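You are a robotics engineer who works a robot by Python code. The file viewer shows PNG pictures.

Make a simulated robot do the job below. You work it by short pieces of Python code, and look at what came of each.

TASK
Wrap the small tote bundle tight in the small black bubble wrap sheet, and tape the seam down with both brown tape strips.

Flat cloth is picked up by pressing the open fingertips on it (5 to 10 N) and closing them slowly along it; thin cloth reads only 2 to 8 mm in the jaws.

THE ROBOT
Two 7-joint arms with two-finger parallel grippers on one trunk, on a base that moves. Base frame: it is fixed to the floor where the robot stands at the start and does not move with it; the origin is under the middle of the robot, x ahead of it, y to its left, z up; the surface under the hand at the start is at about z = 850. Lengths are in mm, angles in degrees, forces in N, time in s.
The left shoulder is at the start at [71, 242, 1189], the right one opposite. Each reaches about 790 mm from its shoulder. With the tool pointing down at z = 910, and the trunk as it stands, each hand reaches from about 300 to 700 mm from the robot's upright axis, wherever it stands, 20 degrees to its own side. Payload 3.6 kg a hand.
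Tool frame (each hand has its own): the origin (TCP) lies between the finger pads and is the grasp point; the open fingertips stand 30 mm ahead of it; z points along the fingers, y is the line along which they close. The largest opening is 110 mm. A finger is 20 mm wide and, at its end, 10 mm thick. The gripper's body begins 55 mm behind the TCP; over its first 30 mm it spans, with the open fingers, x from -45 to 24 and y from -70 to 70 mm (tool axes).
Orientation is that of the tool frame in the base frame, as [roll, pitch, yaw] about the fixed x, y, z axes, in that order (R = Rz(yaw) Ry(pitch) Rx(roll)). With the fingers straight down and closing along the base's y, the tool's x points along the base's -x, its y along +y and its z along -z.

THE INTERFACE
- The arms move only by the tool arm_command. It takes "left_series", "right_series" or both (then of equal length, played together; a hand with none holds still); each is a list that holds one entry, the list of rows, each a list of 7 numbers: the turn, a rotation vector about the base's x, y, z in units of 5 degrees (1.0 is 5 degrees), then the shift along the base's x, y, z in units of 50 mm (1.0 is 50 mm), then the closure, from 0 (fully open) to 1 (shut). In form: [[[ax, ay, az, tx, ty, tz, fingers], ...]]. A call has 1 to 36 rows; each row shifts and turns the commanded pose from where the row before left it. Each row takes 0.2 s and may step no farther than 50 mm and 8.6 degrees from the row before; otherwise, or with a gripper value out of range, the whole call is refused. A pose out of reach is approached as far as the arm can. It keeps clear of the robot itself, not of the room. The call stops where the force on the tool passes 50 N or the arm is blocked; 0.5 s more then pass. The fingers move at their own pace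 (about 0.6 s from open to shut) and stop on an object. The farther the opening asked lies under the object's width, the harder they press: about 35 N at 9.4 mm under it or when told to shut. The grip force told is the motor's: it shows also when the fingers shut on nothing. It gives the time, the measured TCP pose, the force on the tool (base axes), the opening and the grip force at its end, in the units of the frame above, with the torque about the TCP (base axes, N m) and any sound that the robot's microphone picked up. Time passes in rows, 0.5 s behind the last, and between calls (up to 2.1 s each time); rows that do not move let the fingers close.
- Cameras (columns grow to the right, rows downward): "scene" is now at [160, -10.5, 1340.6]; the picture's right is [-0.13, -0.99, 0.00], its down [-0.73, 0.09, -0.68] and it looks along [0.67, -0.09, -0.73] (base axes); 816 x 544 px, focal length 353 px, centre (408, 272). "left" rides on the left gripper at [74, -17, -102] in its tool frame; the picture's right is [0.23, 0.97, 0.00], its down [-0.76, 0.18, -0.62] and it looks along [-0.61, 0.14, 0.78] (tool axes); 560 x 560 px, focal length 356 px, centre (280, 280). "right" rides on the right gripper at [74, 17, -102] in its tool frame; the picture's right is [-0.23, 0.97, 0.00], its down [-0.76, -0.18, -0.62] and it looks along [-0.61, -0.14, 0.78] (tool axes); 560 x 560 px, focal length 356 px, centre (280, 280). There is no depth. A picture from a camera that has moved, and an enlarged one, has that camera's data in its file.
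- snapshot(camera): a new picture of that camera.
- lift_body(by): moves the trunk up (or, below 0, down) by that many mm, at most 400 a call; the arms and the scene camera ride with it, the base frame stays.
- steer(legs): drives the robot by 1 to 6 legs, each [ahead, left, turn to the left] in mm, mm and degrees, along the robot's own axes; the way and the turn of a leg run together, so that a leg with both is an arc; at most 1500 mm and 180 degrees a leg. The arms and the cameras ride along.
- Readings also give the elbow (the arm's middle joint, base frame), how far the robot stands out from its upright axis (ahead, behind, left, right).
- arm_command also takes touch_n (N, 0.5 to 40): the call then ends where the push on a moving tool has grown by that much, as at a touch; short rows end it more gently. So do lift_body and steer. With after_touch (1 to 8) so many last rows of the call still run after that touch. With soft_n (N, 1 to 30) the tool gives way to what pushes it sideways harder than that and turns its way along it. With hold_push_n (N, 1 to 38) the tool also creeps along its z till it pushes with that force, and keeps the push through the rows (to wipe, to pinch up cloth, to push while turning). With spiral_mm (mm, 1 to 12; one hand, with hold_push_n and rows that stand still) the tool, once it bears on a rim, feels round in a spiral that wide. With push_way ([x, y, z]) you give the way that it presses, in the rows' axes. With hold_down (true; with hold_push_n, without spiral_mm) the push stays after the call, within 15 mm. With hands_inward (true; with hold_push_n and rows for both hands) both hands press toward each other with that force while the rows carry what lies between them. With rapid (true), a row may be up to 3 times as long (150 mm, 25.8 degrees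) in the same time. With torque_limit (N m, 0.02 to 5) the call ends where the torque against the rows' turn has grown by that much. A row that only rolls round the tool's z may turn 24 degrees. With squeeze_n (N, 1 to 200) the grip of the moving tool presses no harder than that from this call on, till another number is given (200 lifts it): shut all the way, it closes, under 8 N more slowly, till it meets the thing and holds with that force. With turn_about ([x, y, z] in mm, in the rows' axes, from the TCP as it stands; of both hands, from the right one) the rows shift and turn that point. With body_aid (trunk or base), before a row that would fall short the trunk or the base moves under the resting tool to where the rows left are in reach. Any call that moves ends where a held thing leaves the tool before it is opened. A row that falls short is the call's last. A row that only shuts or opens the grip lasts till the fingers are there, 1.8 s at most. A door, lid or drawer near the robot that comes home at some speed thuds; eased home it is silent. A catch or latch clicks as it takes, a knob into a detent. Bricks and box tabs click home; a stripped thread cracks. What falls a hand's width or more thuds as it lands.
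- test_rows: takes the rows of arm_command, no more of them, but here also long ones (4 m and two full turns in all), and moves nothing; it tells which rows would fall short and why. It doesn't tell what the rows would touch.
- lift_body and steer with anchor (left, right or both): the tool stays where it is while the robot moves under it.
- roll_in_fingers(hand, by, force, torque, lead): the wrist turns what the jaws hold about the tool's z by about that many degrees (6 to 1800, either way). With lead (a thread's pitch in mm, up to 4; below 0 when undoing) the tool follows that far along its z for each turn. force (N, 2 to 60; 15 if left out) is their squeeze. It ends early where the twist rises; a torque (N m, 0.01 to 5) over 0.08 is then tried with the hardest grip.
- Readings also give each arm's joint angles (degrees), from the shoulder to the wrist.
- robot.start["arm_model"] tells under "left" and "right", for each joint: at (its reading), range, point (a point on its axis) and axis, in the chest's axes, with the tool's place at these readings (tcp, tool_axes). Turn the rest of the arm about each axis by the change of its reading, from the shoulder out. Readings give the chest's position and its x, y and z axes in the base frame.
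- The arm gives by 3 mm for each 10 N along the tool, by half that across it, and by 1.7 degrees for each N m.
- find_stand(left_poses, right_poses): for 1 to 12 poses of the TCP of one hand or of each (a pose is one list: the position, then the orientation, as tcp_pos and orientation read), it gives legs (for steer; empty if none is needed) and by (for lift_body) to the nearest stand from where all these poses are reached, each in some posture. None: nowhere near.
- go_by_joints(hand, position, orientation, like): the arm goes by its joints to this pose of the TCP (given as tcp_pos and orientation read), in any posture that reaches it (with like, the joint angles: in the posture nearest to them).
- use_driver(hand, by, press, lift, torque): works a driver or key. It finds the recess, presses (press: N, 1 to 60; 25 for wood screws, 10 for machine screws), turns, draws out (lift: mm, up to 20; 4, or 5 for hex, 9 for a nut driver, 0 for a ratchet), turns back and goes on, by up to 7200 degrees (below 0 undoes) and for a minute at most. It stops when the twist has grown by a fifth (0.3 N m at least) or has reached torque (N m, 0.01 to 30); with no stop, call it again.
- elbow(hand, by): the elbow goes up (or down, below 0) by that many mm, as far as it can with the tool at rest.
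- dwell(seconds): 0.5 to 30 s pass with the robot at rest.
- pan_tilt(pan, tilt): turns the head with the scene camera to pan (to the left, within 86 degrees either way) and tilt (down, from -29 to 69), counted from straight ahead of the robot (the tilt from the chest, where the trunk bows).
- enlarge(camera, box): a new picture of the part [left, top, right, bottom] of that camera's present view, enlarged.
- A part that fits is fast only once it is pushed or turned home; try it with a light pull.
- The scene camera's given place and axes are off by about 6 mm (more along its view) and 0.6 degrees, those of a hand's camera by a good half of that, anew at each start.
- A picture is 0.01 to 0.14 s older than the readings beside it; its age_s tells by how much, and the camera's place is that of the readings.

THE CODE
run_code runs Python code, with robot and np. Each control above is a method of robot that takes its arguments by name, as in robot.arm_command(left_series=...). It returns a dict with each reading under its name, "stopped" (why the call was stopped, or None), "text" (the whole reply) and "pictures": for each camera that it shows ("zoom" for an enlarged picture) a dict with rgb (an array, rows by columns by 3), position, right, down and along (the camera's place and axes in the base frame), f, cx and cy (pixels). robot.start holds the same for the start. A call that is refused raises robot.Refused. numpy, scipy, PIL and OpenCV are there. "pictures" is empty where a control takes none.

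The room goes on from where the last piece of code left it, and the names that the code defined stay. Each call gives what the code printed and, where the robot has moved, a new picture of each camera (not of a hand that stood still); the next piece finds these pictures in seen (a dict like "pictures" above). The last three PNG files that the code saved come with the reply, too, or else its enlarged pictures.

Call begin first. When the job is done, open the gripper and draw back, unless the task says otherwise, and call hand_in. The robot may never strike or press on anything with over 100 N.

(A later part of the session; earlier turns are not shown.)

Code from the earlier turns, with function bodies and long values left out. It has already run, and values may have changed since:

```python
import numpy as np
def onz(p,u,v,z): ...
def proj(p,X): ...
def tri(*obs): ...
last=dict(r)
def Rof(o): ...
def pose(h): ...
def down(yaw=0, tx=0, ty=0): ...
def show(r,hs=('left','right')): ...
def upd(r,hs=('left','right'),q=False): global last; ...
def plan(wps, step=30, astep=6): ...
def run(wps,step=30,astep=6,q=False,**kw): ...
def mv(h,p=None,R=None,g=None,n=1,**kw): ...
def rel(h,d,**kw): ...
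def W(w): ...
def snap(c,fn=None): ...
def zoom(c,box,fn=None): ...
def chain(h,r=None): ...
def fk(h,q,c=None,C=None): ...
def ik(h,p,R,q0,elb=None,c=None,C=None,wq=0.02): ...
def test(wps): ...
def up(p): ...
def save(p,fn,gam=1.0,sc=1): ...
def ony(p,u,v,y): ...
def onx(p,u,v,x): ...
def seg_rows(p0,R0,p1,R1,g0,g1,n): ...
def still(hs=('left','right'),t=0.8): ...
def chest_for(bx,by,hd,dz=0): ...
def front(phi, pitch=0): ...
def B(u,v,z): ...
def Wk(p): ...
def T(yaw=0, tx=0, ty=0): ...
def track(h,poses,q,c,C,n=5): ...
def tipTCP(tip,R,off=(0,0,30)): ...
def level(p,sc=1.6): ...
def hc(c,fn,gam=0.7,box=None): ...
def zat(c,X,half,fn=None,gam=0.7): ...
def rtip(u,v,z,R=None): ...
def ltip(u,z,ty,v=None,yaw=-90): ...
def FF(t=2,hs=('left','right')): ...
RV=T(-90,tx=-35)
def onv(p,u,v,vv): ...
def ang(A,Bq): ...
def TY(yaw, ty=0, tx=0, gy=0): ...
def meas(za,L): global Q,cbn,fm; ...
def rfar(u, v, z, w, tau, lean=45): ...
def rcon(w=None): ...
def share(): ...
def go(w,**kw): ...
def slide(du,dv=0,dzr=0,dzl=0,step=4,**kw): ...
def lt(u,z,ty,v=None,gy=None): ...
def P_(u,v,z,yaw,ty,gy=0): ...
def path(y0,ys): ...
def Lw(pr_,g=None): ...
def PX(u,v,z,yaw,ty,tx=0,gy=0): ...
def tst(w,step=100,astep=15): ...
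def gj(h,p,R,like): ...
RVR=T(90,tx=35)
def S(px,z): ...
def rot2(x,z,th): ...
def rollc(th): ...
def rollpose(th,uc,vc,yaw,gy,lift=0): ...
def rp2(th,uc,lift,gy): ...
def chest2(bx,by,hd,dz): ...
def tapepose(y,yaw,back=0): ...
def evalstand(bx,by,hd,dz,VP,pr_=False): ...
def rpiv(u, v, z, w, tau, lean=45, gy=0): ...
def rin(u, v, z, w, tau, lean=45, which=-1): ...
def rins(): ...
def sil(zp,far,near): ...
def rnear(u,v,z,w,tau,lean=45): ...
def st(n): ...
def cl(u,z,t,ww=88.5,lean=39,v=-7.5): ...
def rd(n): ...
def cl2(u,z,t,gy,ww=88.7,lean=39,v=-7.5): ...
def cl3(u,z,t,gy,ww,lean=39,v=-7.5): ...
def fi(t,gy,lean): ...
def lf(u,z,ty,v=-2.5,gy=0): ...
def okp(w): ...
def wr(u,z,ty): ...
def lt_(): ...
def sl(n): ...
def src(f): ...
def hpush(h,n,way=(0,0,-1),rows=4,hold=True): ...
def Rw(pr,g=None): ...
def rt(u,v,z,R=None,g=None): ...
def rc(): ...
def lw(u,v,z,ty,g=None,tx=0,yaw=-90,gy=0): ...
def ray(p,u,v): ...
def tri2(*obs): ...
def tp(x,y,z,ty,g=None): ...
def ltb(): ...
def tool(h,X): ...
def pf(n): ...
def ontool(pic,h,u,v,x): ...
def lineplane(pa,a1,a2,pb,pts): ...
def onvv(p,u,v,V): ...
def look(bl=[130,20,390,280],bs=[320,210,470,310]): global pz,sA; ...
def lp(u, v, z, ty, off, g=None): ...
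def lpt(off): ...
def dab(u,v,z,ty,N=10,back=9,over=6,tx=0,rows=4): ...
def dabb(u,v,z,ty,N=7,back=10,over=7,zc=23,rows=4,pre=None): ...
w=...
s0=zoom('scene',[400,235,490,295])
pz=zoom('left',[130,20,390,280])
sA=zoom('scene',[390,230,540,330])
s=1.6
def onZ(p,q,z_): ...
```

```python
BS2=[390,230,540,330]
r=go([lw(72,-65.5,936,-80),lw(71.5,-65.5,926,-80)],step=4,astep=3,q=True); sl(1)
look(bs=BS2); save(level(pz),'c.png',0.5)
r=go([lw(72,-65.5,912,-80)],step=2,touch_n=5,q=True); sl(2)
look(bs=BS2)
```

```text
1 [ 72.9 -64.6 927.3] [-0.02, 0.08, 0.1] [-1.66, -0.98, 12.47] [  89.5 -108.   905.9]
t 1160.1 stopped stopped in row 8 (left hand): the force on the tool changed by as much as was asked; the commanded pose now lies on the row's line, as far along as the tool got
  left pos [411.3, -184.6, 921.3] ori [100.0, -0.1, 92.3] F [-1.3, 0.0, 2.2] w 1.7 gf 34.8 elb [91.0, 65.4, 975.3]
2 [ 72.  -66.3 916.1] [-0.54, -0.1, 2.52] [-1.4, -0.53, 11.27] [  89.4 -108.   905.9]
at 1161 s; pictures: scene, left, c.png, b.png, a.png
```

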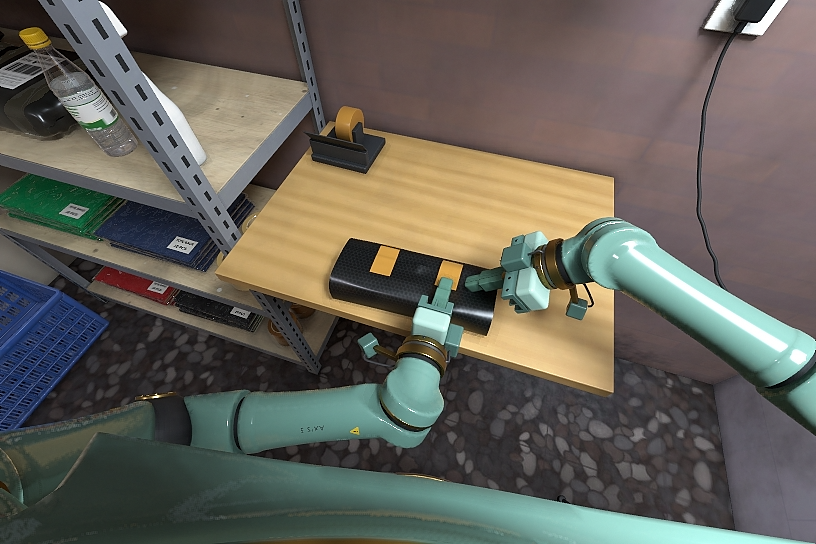

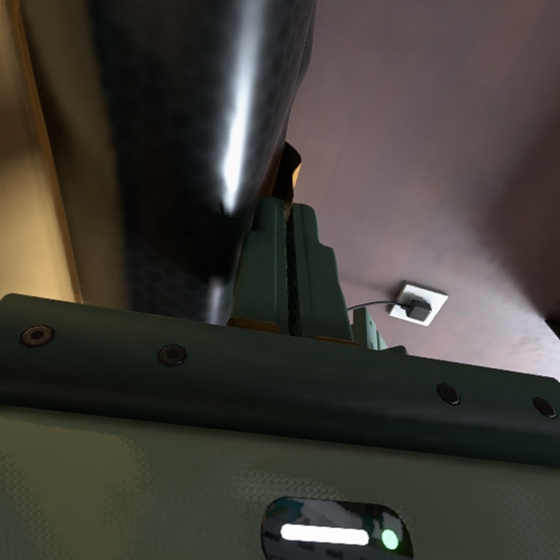

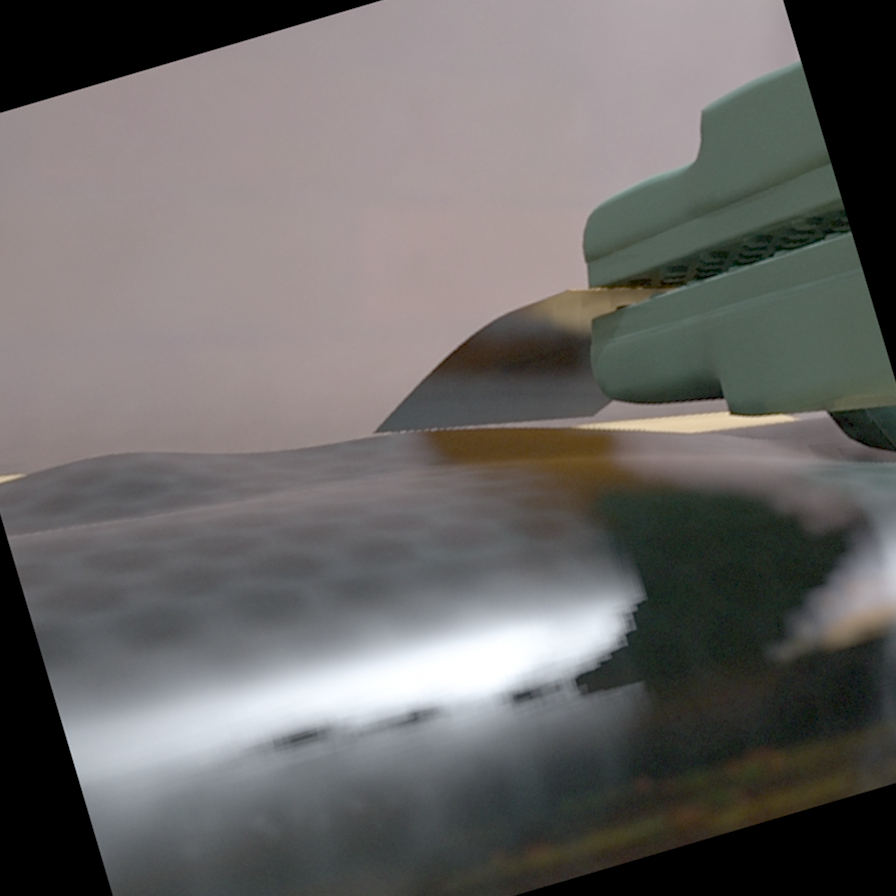

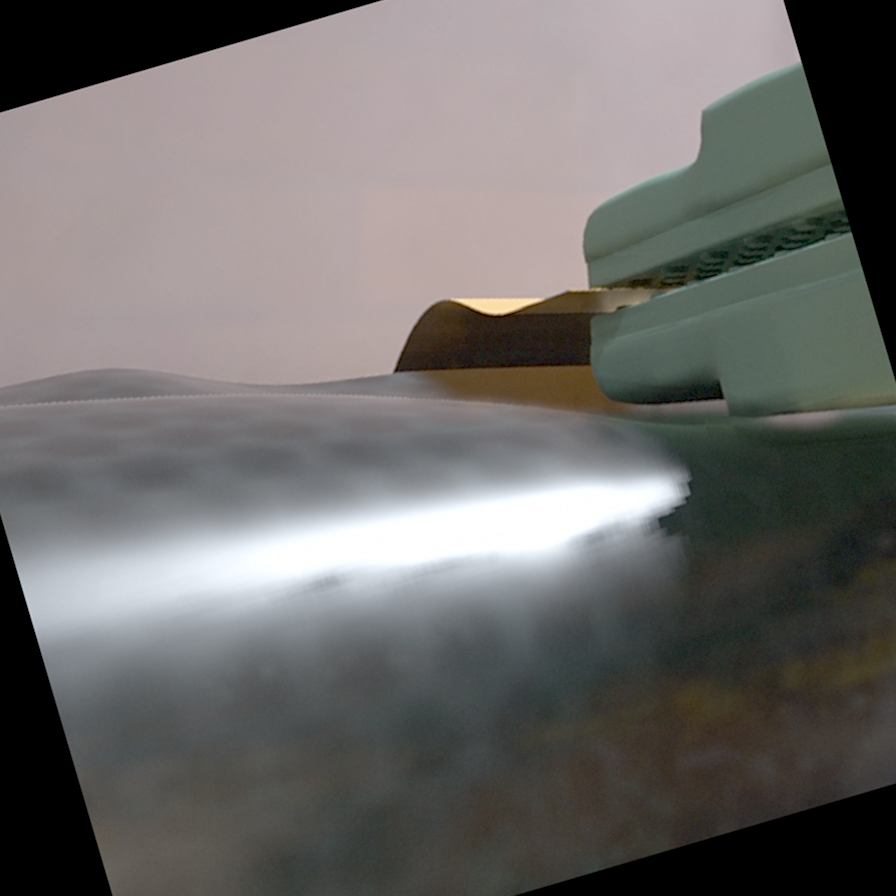

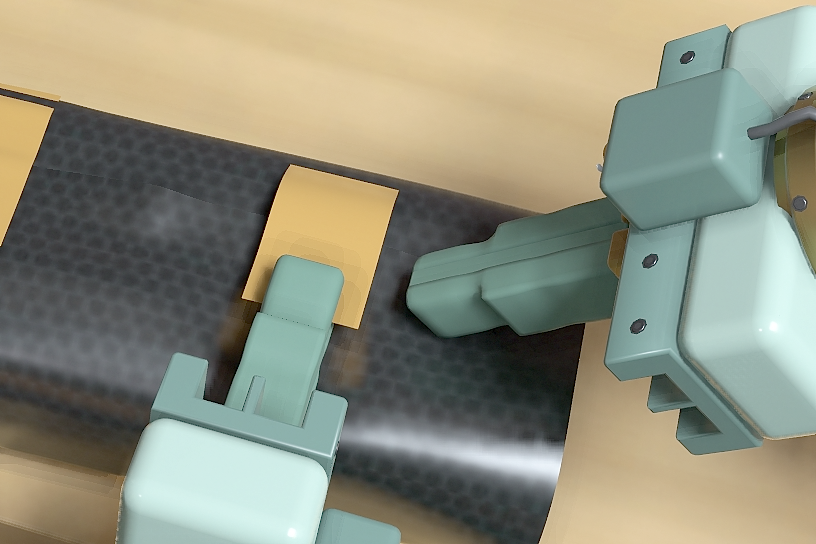

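```python
print([onZ(sA,q,900) for q in [(290,165),(399,190)]])
r=go([lw(71,-66,920,-80)],step=2,q=True); sl(0)
r=go([lw(69,-66,920,-80)],step=1,q=True); sl(1)
look(bs=BS2)
```

```text
[array([126.2, -46.1, 900. ]), array([127.5, -82.1, 900. ])]
0 [ 69.9 -64.8 918.6] [0.18, -0.31, 0.01] [-1.43, -0.87, 11.76] [  89.4 -108.   905.9]
1 [ 69.8 -66.7 921.1] [0.78, 0.5, -0.26] [-1.41, -0.68, 12.28] [  89.4 -108.   905.9]
at 1164 s; pictures: scene, left, b.png, a.png
```

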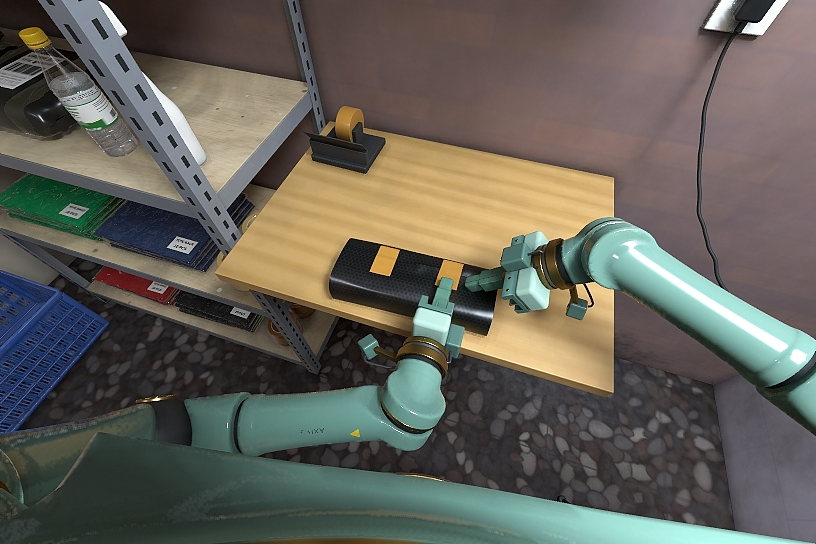

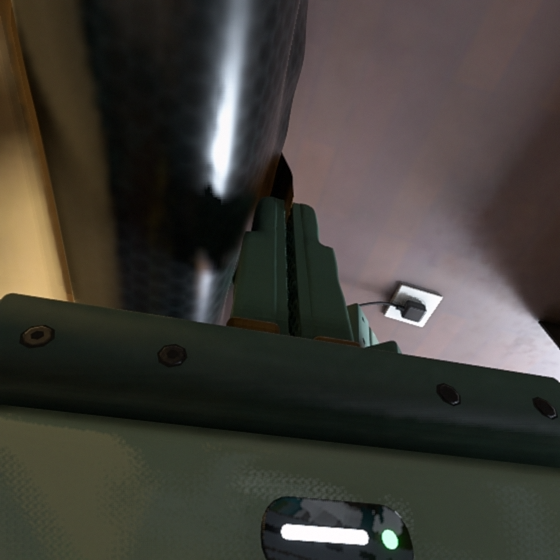

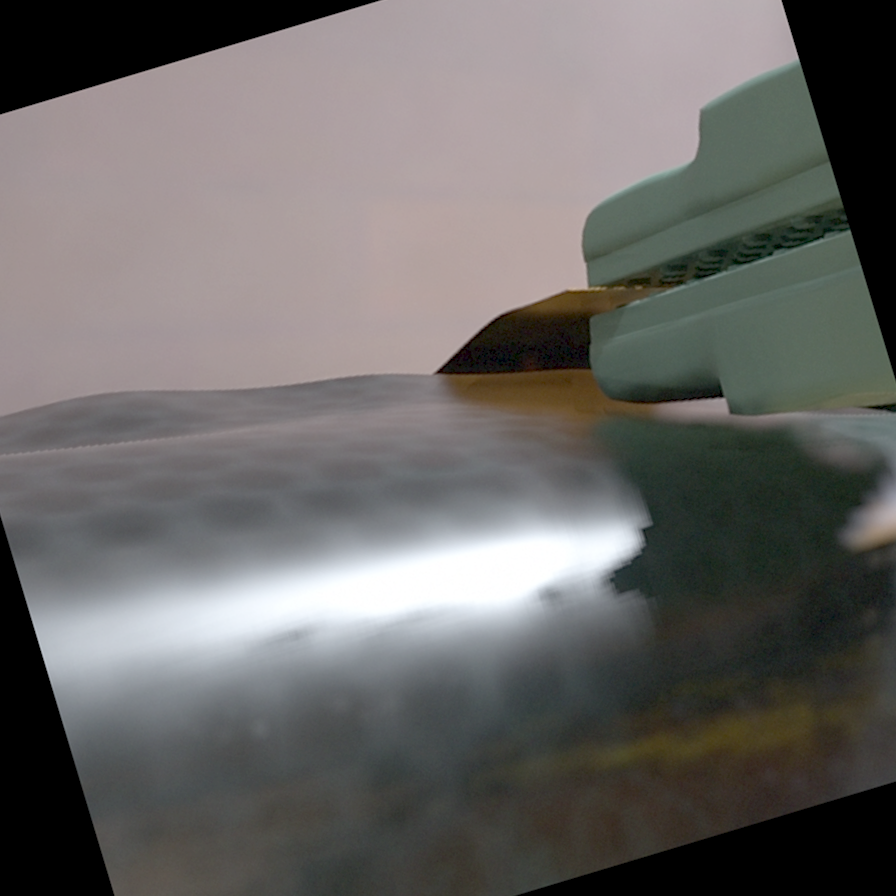

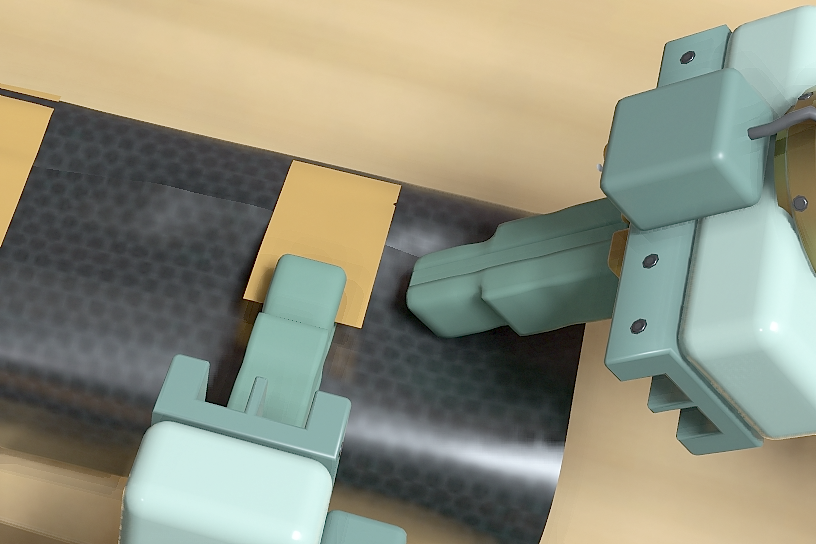

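```python
r=go([lw(69.3,-66,921.5,-80,W(9))],step=1,q=True); sl(0); print(lpt(-4.25))
w=[lp(68.5,-66,918.5,-70,-4.25),lp(68.5,-66,917.5,-45,-4.25),lp(68.3,-66,916,-25,-4.25)]
r=go(w,step=4,astep=3,q=True); sl(1); print(lpt(-4.25),last['left_joint angles'])
look(bs=BS2); save(level(pz),'c.png',0.5)
w=[lp(68,-66,914,-5,-4.25),lp(68,-66,914,10,-4.25)]
r=go(w,step=4,astep=3,q=True); sl(2); print(lpt(-4.25),last['left_joint angles'])
look([150,80,410,340],BS2)
```

```text
0 [ 67.  -65.3 922.1] [0.87, -0.74, 0.24] [-2.0, -0.79, 11.9] [  89.3 -108.1  905.8]
[ 66.2 -65.3 918. ]
1 [ 73.5 -66.6 917.8] [0.34, 0.03, -0.11] [-1.92, -1.33, 11.53] [  89.4 -108.1  905.8]
[ 69.7 -66.6 916. ] [22.9, -6.6, -41.2, 106.2, 39.7, -128.3, -14.3]
2 [ 73.4 -65.8 914.7] [0.01, 0.06, -0.02] [-1.83, -1.0, 12.2] [  89.5 -108.1  905.8]
[ 69.2 -65.7 915.4] [62.8, 2.3, -67.8, 73.1, 108.5, -130.3, 10.3]
at 1175 s; pictures: scene, left, c.png, b.png, a.png
```

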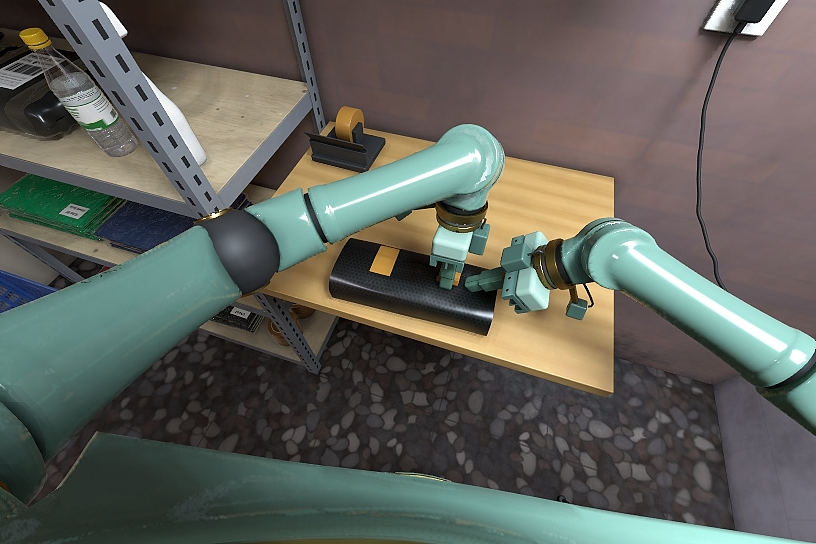

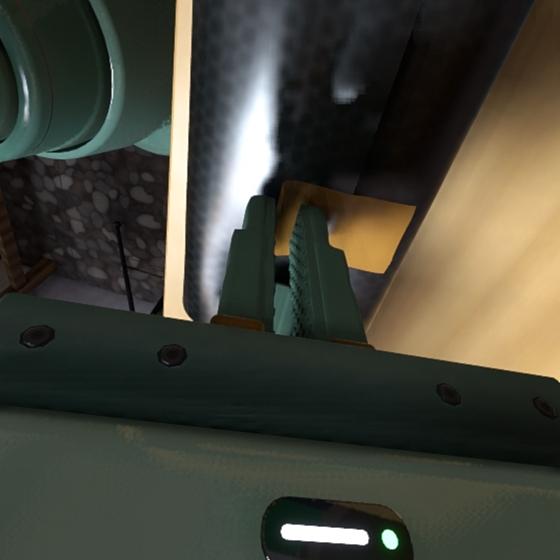

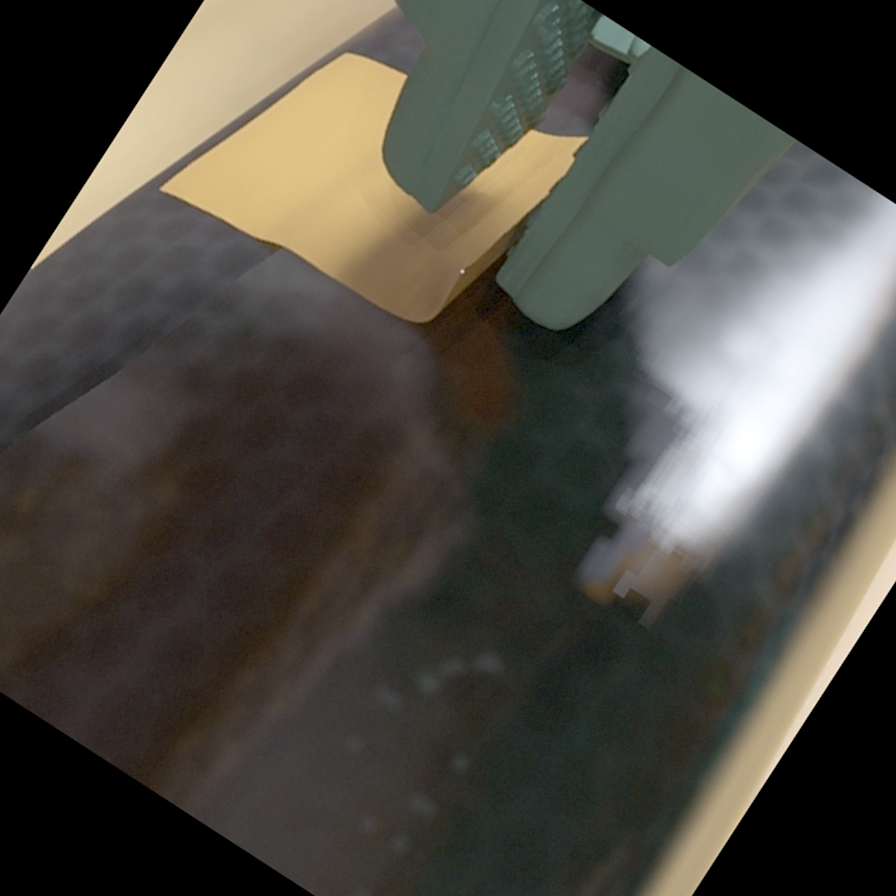

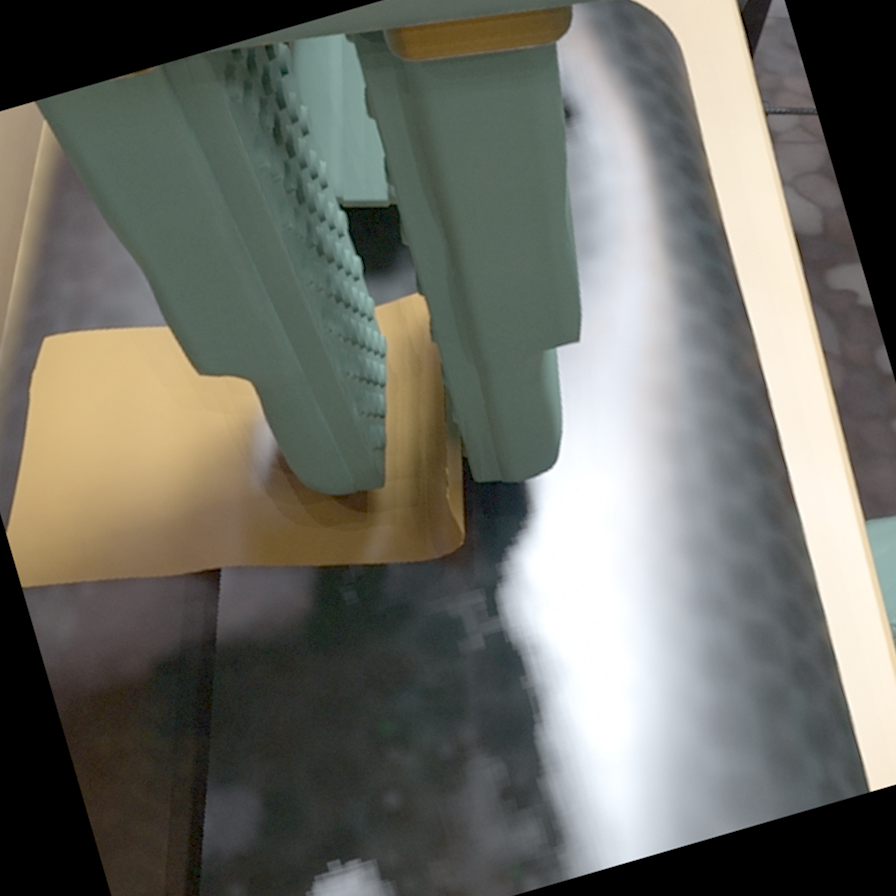

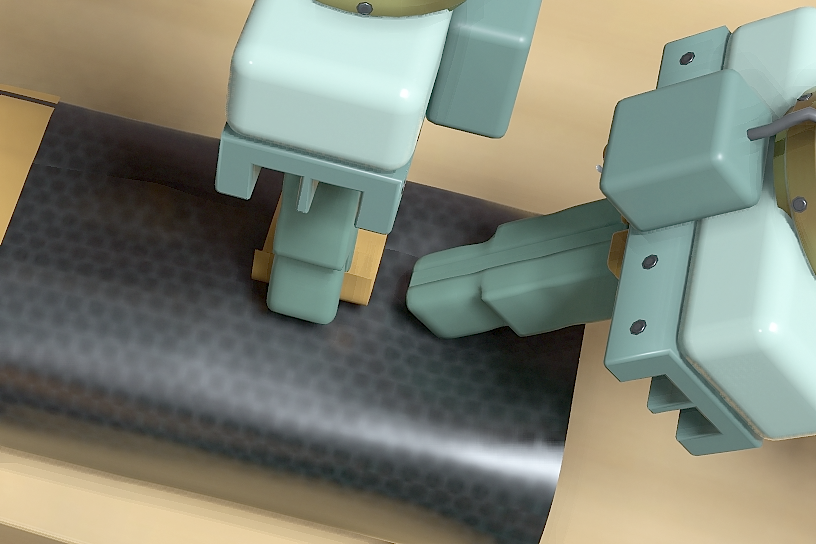

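```python
r=go([lp(69,-66,902,10,-4.25)],step=2,touch_n=6,q=True); sl(0); print(lpt(-4.25),lpt(13))
r=hpush('left',12,rows=5,hold=False); sl(1); print(lpt(-4.25),lpt(13))
r=go([lp(69,-66,915,10,-4.25)],step=2,q=True); sl(2); print(lpt(-4.25))
for i,u in enumerate([63,57,49]):
    r=go([lp(u,-66,911.5,10,-4.25)],step=2,q=True); sl(3+i); print(lpt(-4.25))
look([150,80,410,340],BS2)
```

```text
t 1177.1 stopped stopped in row 6 (left hand): the force on the tool changed by as much as was asked; the commanded pose now lies on the row's line, as far along as the tool got
  left pos [448.3, -182.8, 938.7] ori [-169.8, -0.2, 92.6] F [-1.5, 0.1, 2.5] w 9.3 gf 0.7 elb [276.6, 21.0, 1110.1]
0 [ 73.8 -66.  909.1] [-0.74, 0.36, 2.34] [-1.39, -1.03, 11.75] [  89.4 -108.1  905.8]
[ 69.6 -66.  909.8] [ 86.6 -66.  906.8]
1 [ 72.8 -66.7 907.7] [-2.23, 1.85, 12.78] [-0.7, -1.06, 11.25] [  89.2 -108.2  905.7]
[ 68.6 -66.7 908.4] [ 85.6 -66.6 905.4]
2 [ 73.4 -63.3 908.6] [-0.34, -0.26, -0.1] [-1.76, -0.93, 11.75] [  89.5 -108.1  905.9]
[ 69.2 -63.3 909.3]
3 [ 66.5 -67.1 911.7] [1.16, 0.08, 0.13] [-2.43, -1.18, 12.36] [  89.3 -108.1  905.8]
[ 62.3 -67.1 912.5]
4 [ 61.4 -66.6 910.2] [0.75, -0.36, -0.33] [-2.0, -0.76, 12.14] [  89.4 -108.1  905.8]
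[ 57.2 -66.5 911. ]
5 [ 52.9 -65.6 911. ] [0.07, 0.23, 0.07] [-1.86, -0.84, 11.88] [  89.5 -108.1  905.8]
[ 48.8 -65.6 911.7]
at 1188 s; pictures: scene, left, b.png, a.png
```

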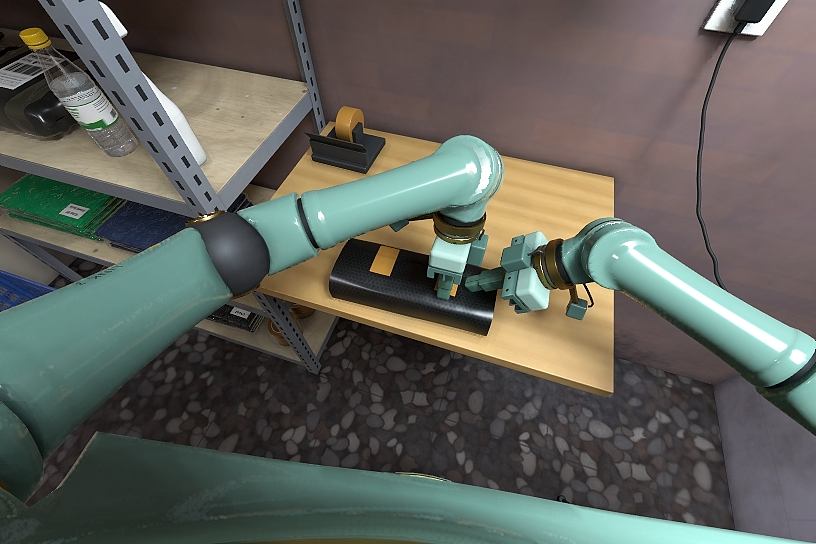

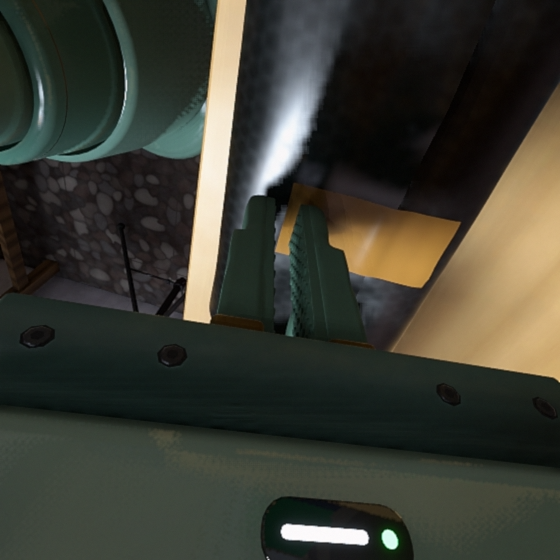

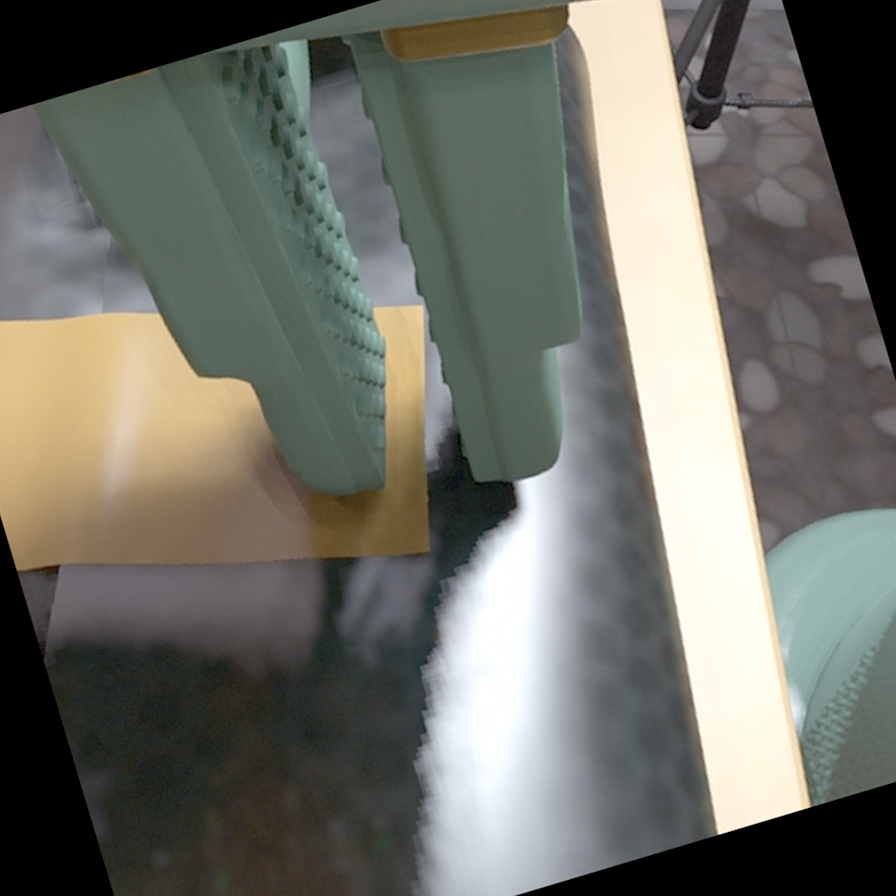

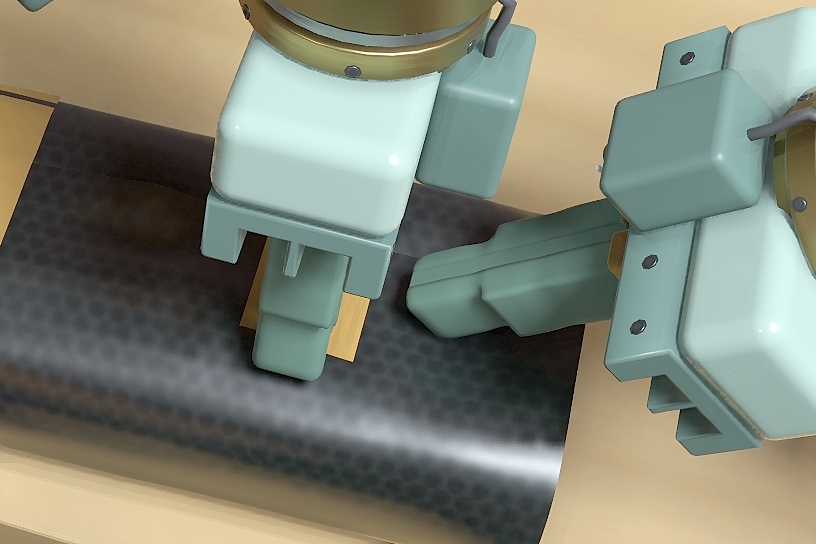

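```python
r=go([lp(50,-66,926,10,-4.25)],step=4,q=True)
r=go([lw(85,-62,926,0,1.0)],step=10,astep=4,q=True)
for (u,v,z_) in [(113,-58,904),(113,-70,904),(91,-70,906),(91,-58,906),(65,-58,906),(65,-70,906)]:
    dab(u,v,z_,0,12,back=10)
look([150,80,410,340],BS2); save(sA,'c.png',0.6)
r=go([lw(110,-64,928,0,1.0)],step=10,q=True)
dab(123,-64,902,12,9,back=10)
r=go([lw(118,-20,950,5,0.0)],step=10,q=True)
sl(0)
look([130,130,430,430],[320,215,520,345])
```

```text
t 1192.9 stopped stopped in row 7 (left hand): the force on the tool changed by as much as was asked; the commanded pose now lies on the row's line, as far along as the tool got
  left pos [481.6, -173.5, 932.5] ori [179.9, 0.1, 92.4] F [1.0, 0.6, 2.0] w 0.1 gf 26.8 elb [270.2, 26.8, 1096.2]
dab (113, -58, 904, 0) -> [112.2 -57.6 902.5] [-1.1, 1.6, 12.7] R [0.3, -0.7, 12.0] [  81.2 -108.1  905.8]
t 1197.5 stopped stopped in row 7 (left hand): the force on the tool changed by as much as was asked; the commanded pose now lies on the row's line, as far along as the tool got
  left pos [483.0, -185.9, 933.7] ori [-179.9, -0.1, 92.2] F [-0.5, -0.3, 0.7] w 0.1 gf 26.4 elb [273.6, 10.6, 1104.5]
dab (113, -70, 904, 0) -> [113.7 -70.1 902.2] [-0.7, 2.1, 12.8] R [-0.4, -0.8, 11.3] [  81.3 -108.1  905.8]
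t 1202.4 stopped stopped in row 7 (left hand): the force on the tool changed by as much as was asked; the commanded pose now lies on the row's line, as far along as the tool got
  left pos [459.6, -187.5, 935.6] ori [-179.8, 0.0, 92.4] F [-0.3, -0.1, 0.5] w 0.1 gf 26.2 elb [268.3, 26.3, 1096.8]
dab (91, -70, 906, 0) -> [ 90.8 -71.  903.6] [-1.1, 0.9, 11.8] R [-0.4, -0.9, 11.1] [  81.2 -108.1  905.8]
t 1207.6 stopped stopped in row 7 (left hand): the force on the tool changed by as much as was asked; the commanded pose now lies on the row's line, as far along as the tool got
  left pos [459.4, -172.9, 933.7] ori [-179.9, 0.0, 92.4] F [0.5, 0.8, 2.0] w 0.1 gf 26.2 elb [264.5, 38.9, 1096.8]
dab (91, -58, 906, 0) -> [ 89.6 -58.2 903.9] [0.8, 2.0, 12.5] R [-1.3, -1.1, 11.1] [  81.1 -108.1  905.8]
t 1212.4 stopped stopped in row 6 (left hand): the force on the tool changed by as much as was asked; the commanded pose now lies on the row's line, as far along as the tool got
  left pos [435.2, -174.9, 936.2] ori [179.9, 0.0, 92.4] F [-0.6, 0.0, 1.3] w 0.1 gf 25.9 elb [259.3, 50.4, 1093.3]
dab (65, -58, 906, 0) -> [ 64.3 -59.6 905.8] [-1.2, 2.2, 13.1] R [-1.1, -1.5, 10.7] [  81.1 -108.1  905.7]
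t 1217.0 stopped stopped in row 7 (left hand): the force on the tool changed by as much as was asked; the commanded pose now lies on the row's line, as far along as the tool got
  left pos [433.2, -186.3, 935.0] ori [180.0, 0.0, 92.4] F [-0.2, -0.1, 1.8] w 0.1 gf 26.3 elb [261.7, 45.8, 1096.0]
dab (65, -70, 906, 0) -> [ 65.2 -69.7 905.2] [-1.3, 1.2, 12.6] R [-2.2, -1.4, 12.3] [  81.1 -108.2  905.7]
t 1223.5 stopped stopped in row 8 (left hand): the force on the tool changed by as much as was asked; the commanded pose now lies on the row's line, as far along as the tool got
  left pos [498.9, -178.0, 932.8] ori [-168.1, -0.2, 92.4] F [0.5, -0.1, 0.8] w 0.1 gf 26.9 elb [294.5, -25.1, 1137.4]
dab (123, -64, 902, 12) -> [123.7 -63.2 902.9] [3.2, -0.5, 7.6] R [-2.3, -0.6, 12.2] [  81.4 -108.2  905.8]
0 [119.3 -18.9 950.6] [0.19, -0.31, -0.09] [-1.83, -1.05, 12.66] [  89.5 -108.2  905.8]
at 1228 s; pictures: scene, left, c.png, b.png, a.png
```

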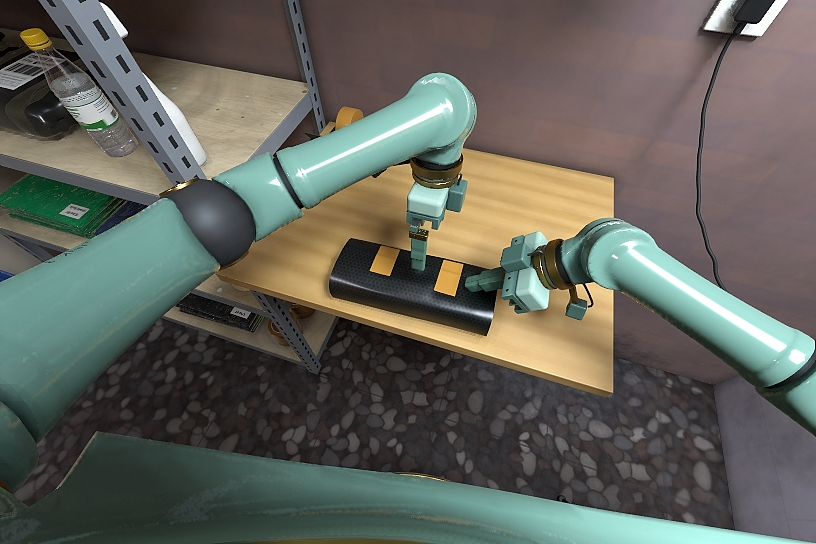

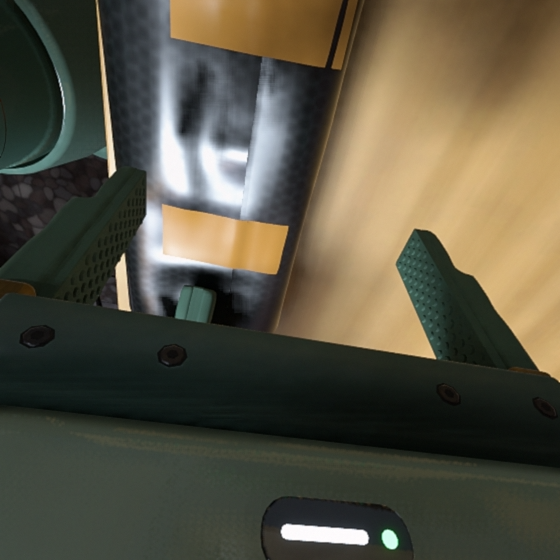

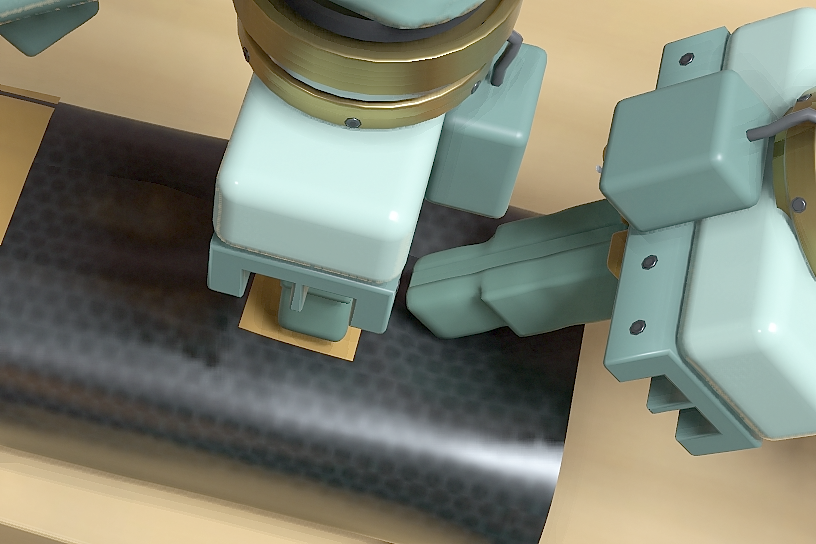

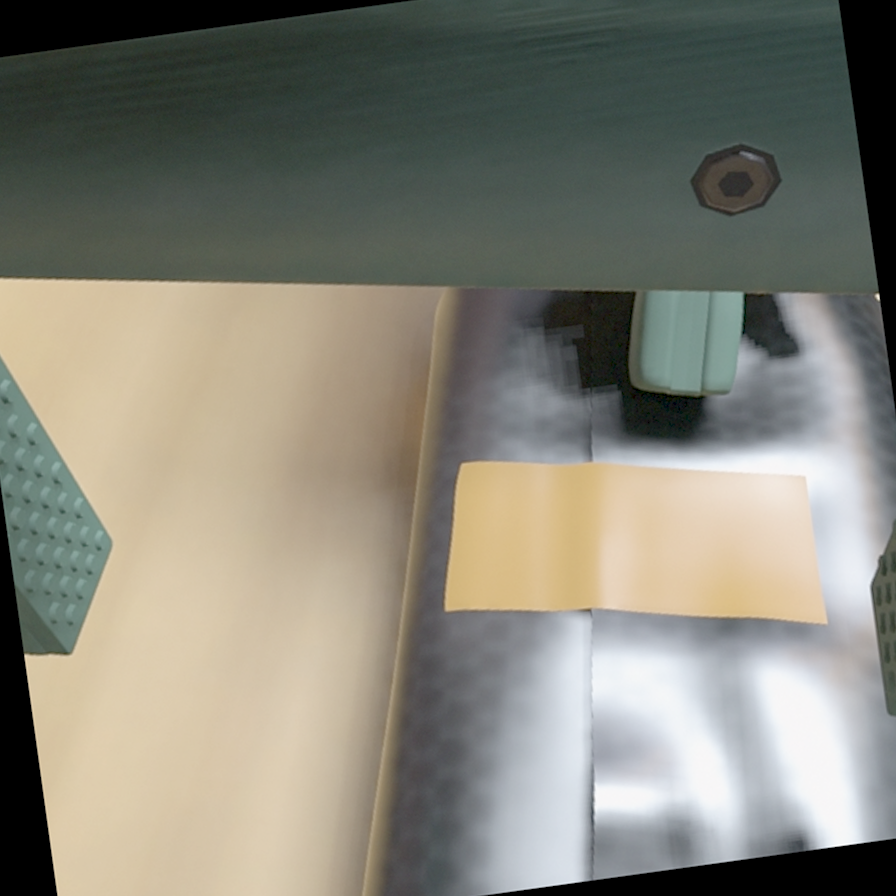

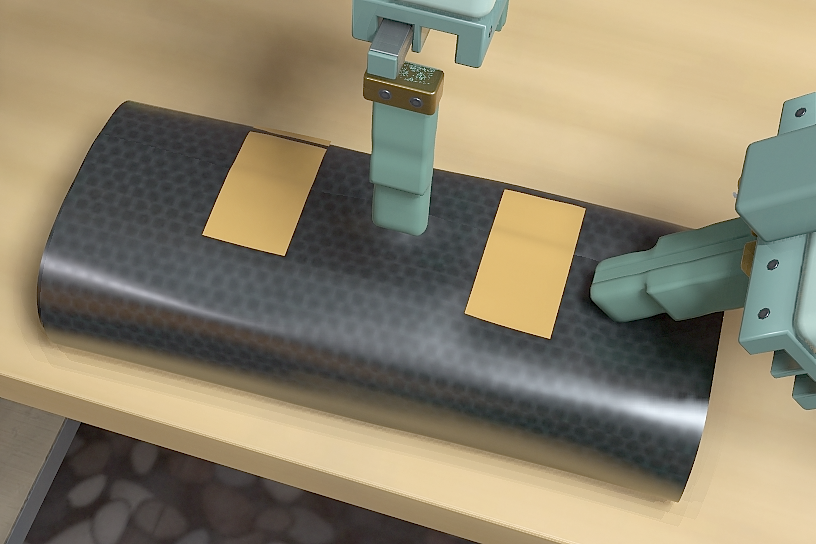

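```python
r=go([rt(81.4,-108.2,915),rt(81.4,-125,945)],step=4,q=True)
w=[{'left':(B(78,100,990),TY(-90,0),0.0),'right':(B(82,-220,985),RVR,1.0)},
   {'left':(B(76,212,975),RV,0.0),'right':(B(82,-275,965),RVR,0.0)},
   {'left':(B(76,212,922),RV,0.0),'right':(B(82,-275,922),RVR,0.0)}]
r=go(w,q=True); sl(0)
pe=zoom('left',[140,130,400,390]); lv=level(pe); save(lv,'b.png',0.6)
pr=zoom('right',[160,130,420,390]); lvr=level(pr); save(lvr,'c.png',0.6)
sF=zoom('scene',[320,215,520,345]); save(sF,'a.png',0.6)
```

```text
0 [ 77.5 195.5 896.4] [0.08, -0.05, 0.18] [-0.18, 0.19, -0.01] [ 145.5 -265.4  894.1]
at 1235 s; pictures: scene, right, left, b.png, c.png, a.png
```

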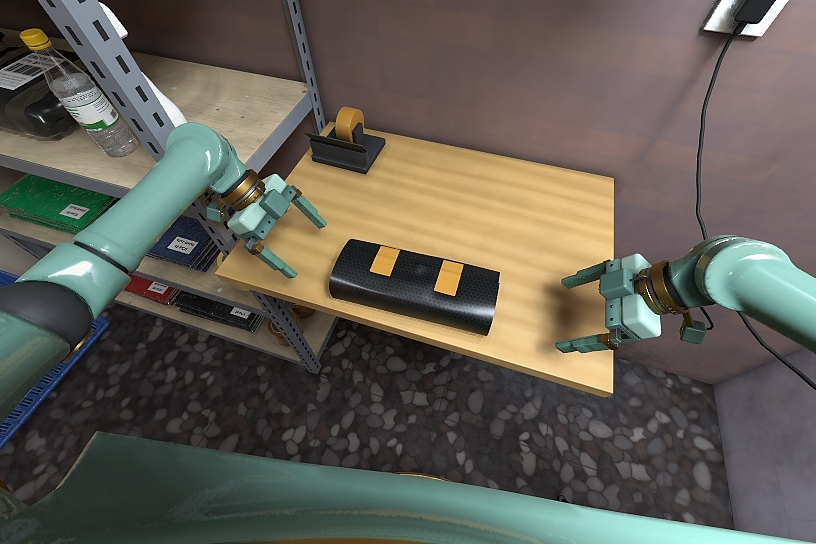

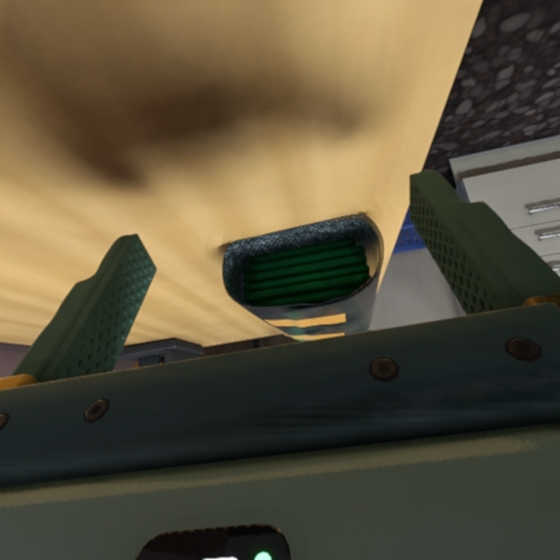

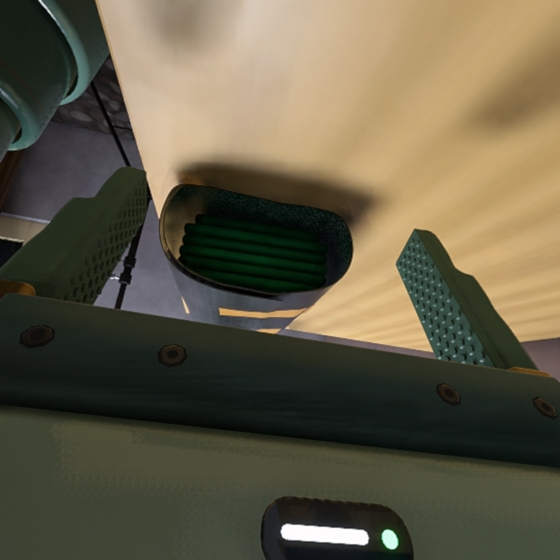

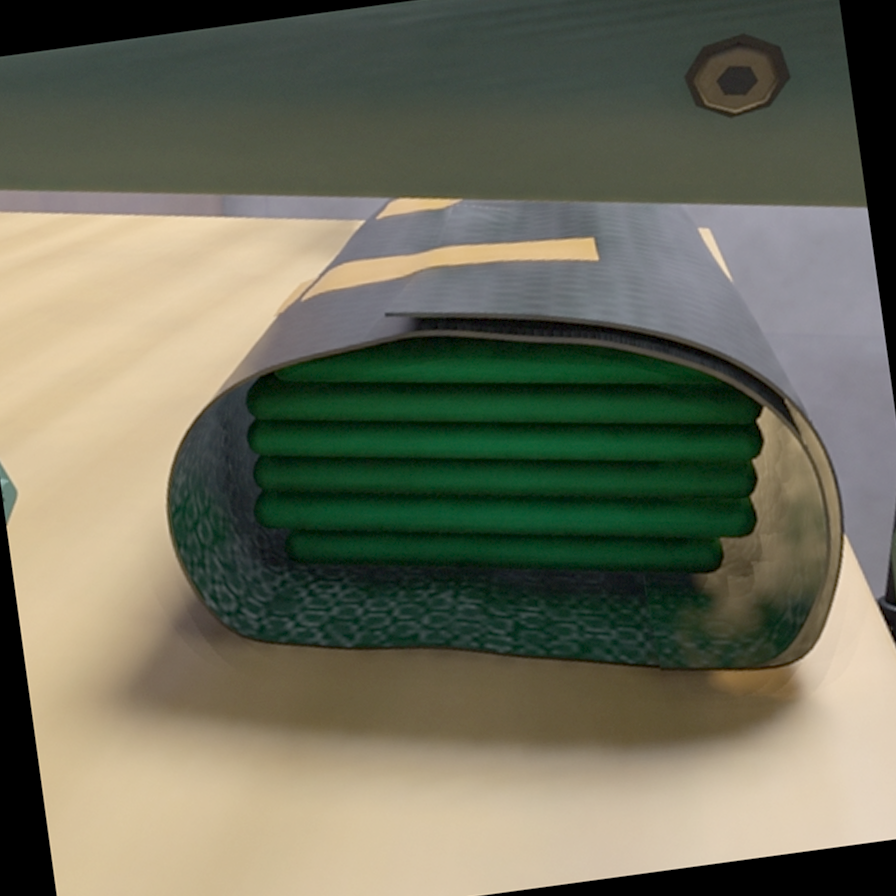

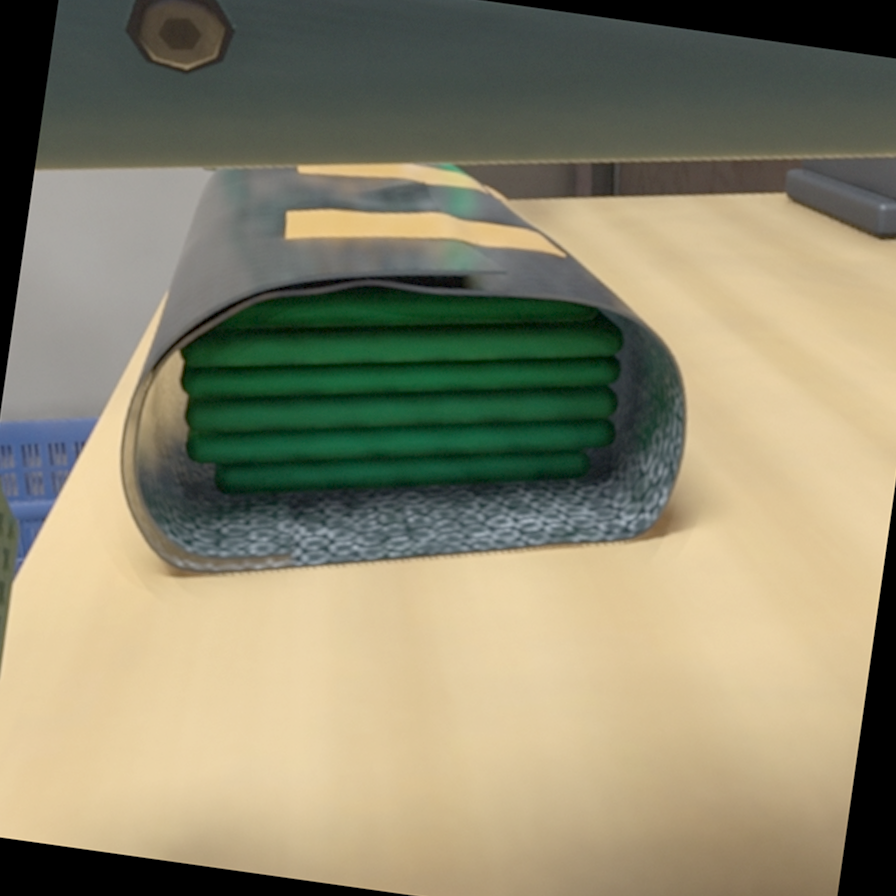

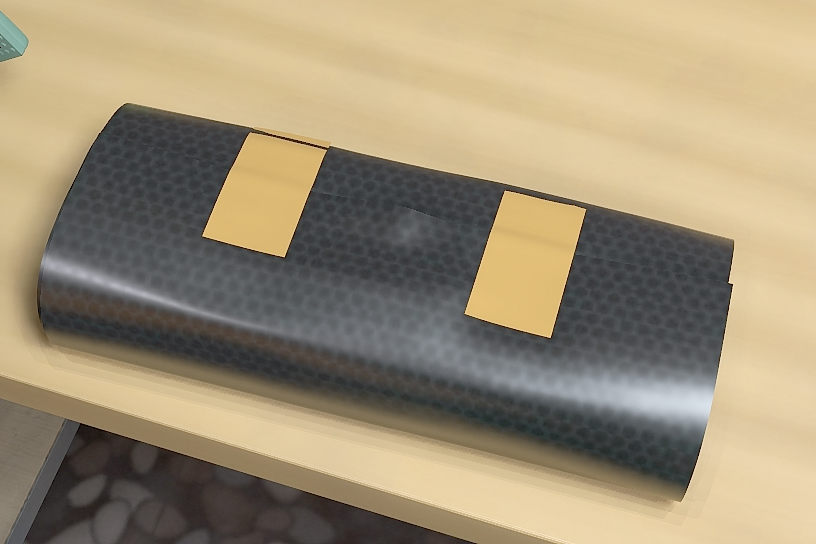

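```python
w=[{'left':(B(76,205,990),RV,0.0),'right':(B(82,-275,990),RVR,0.0)},
   {'left':(B(30,200,1040),TY(-90,0,15),0.0),'right':(B(30,-300,1040),TY(90,0,15),0.0)}]
tst(w)
r=go(w,q=True)
s1=zoom('scene',[320,215,520,345])
upd(robot.dwell(seconds=30),q=True)
s2=zoom('scene',[320,215,520,345]); save(s2,'a.png',0.6)
def tapes(p):
    import cv2
    im=p['rgb'].astype(int)
    dark=(im.sum(2)<260).astype(np.uint8)
    n,lab,stt,cen=cv2.connectedComponentsWithStats(dark)
    k=lab[330,250]; return stt[k].tolist(), cen[k].round(1).tolist()
print(tapes(s1),tapes(s2), s1['position'],s2['position'])
print(last['text'])
```

```text
5 every row is in reach
0 1; 1 5; 
([21, 103, 713, 399, 147787], [374.7, 299.4]) ([21, 103, 713, 399, 147742], [374.7, 299.4]) [ 128.9 -230.2 1407.6] [ 128.9 -230.1 1407.6]
time: 1268.8
left_tcp_pos: [384.6, 76.9, 1042.3]
left_orientation: [179.8, -14.8, 92.5]
left_force: [0.3, 0.2, 0.0]
left_mean force: [0.01, 0.01, 0.02]
left_moment: [0.02, -0.01, -0.02]
left_grip_width: 109.9
left_gripper_force: 0.0
left_joint angles: [74.1, 46.4, -71.9, 112.1, 122.8, -141.0, 15.2]
left_elbow: [179.5, 231.2, 1192.9]
right_tcp_pos: [408.7, -418.6, 1039.5]
right_orientation: [-179.7, 15.0, -87.9]
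right_force: [0.0, -0.4, -0.2]
right_mean force: [-0.04, -0.03, 0.0]
right_moment: [0.02, 0.05, 0.01]
right_grip_width: 109.9
right_gripper_force: 0.0
right_joint angles: [61.2, 66.9, -61.6, 131.2, 113.2, -98.1, 10.6]
right_elbow: [296.2, -734.8, 1198.5]
trunk travel left (down, up): [-382.0, 381.0]
robot x, y, heading: [16.4, -268.6, 12.3]
stands out: [510.0, 314.0, 519.0, 589.0]
chest position: [41.1, -260.1, 1270.1]
chest axes: [[0.9732, 0.2139, -0.084], [-0.2146, 0.9767, 0.0], [0.0821, 0.018, 0.9965]]
head pan, tilt: [8.0, 55.9]
at 1269 s; pictures: scene, right, left, a.png
```

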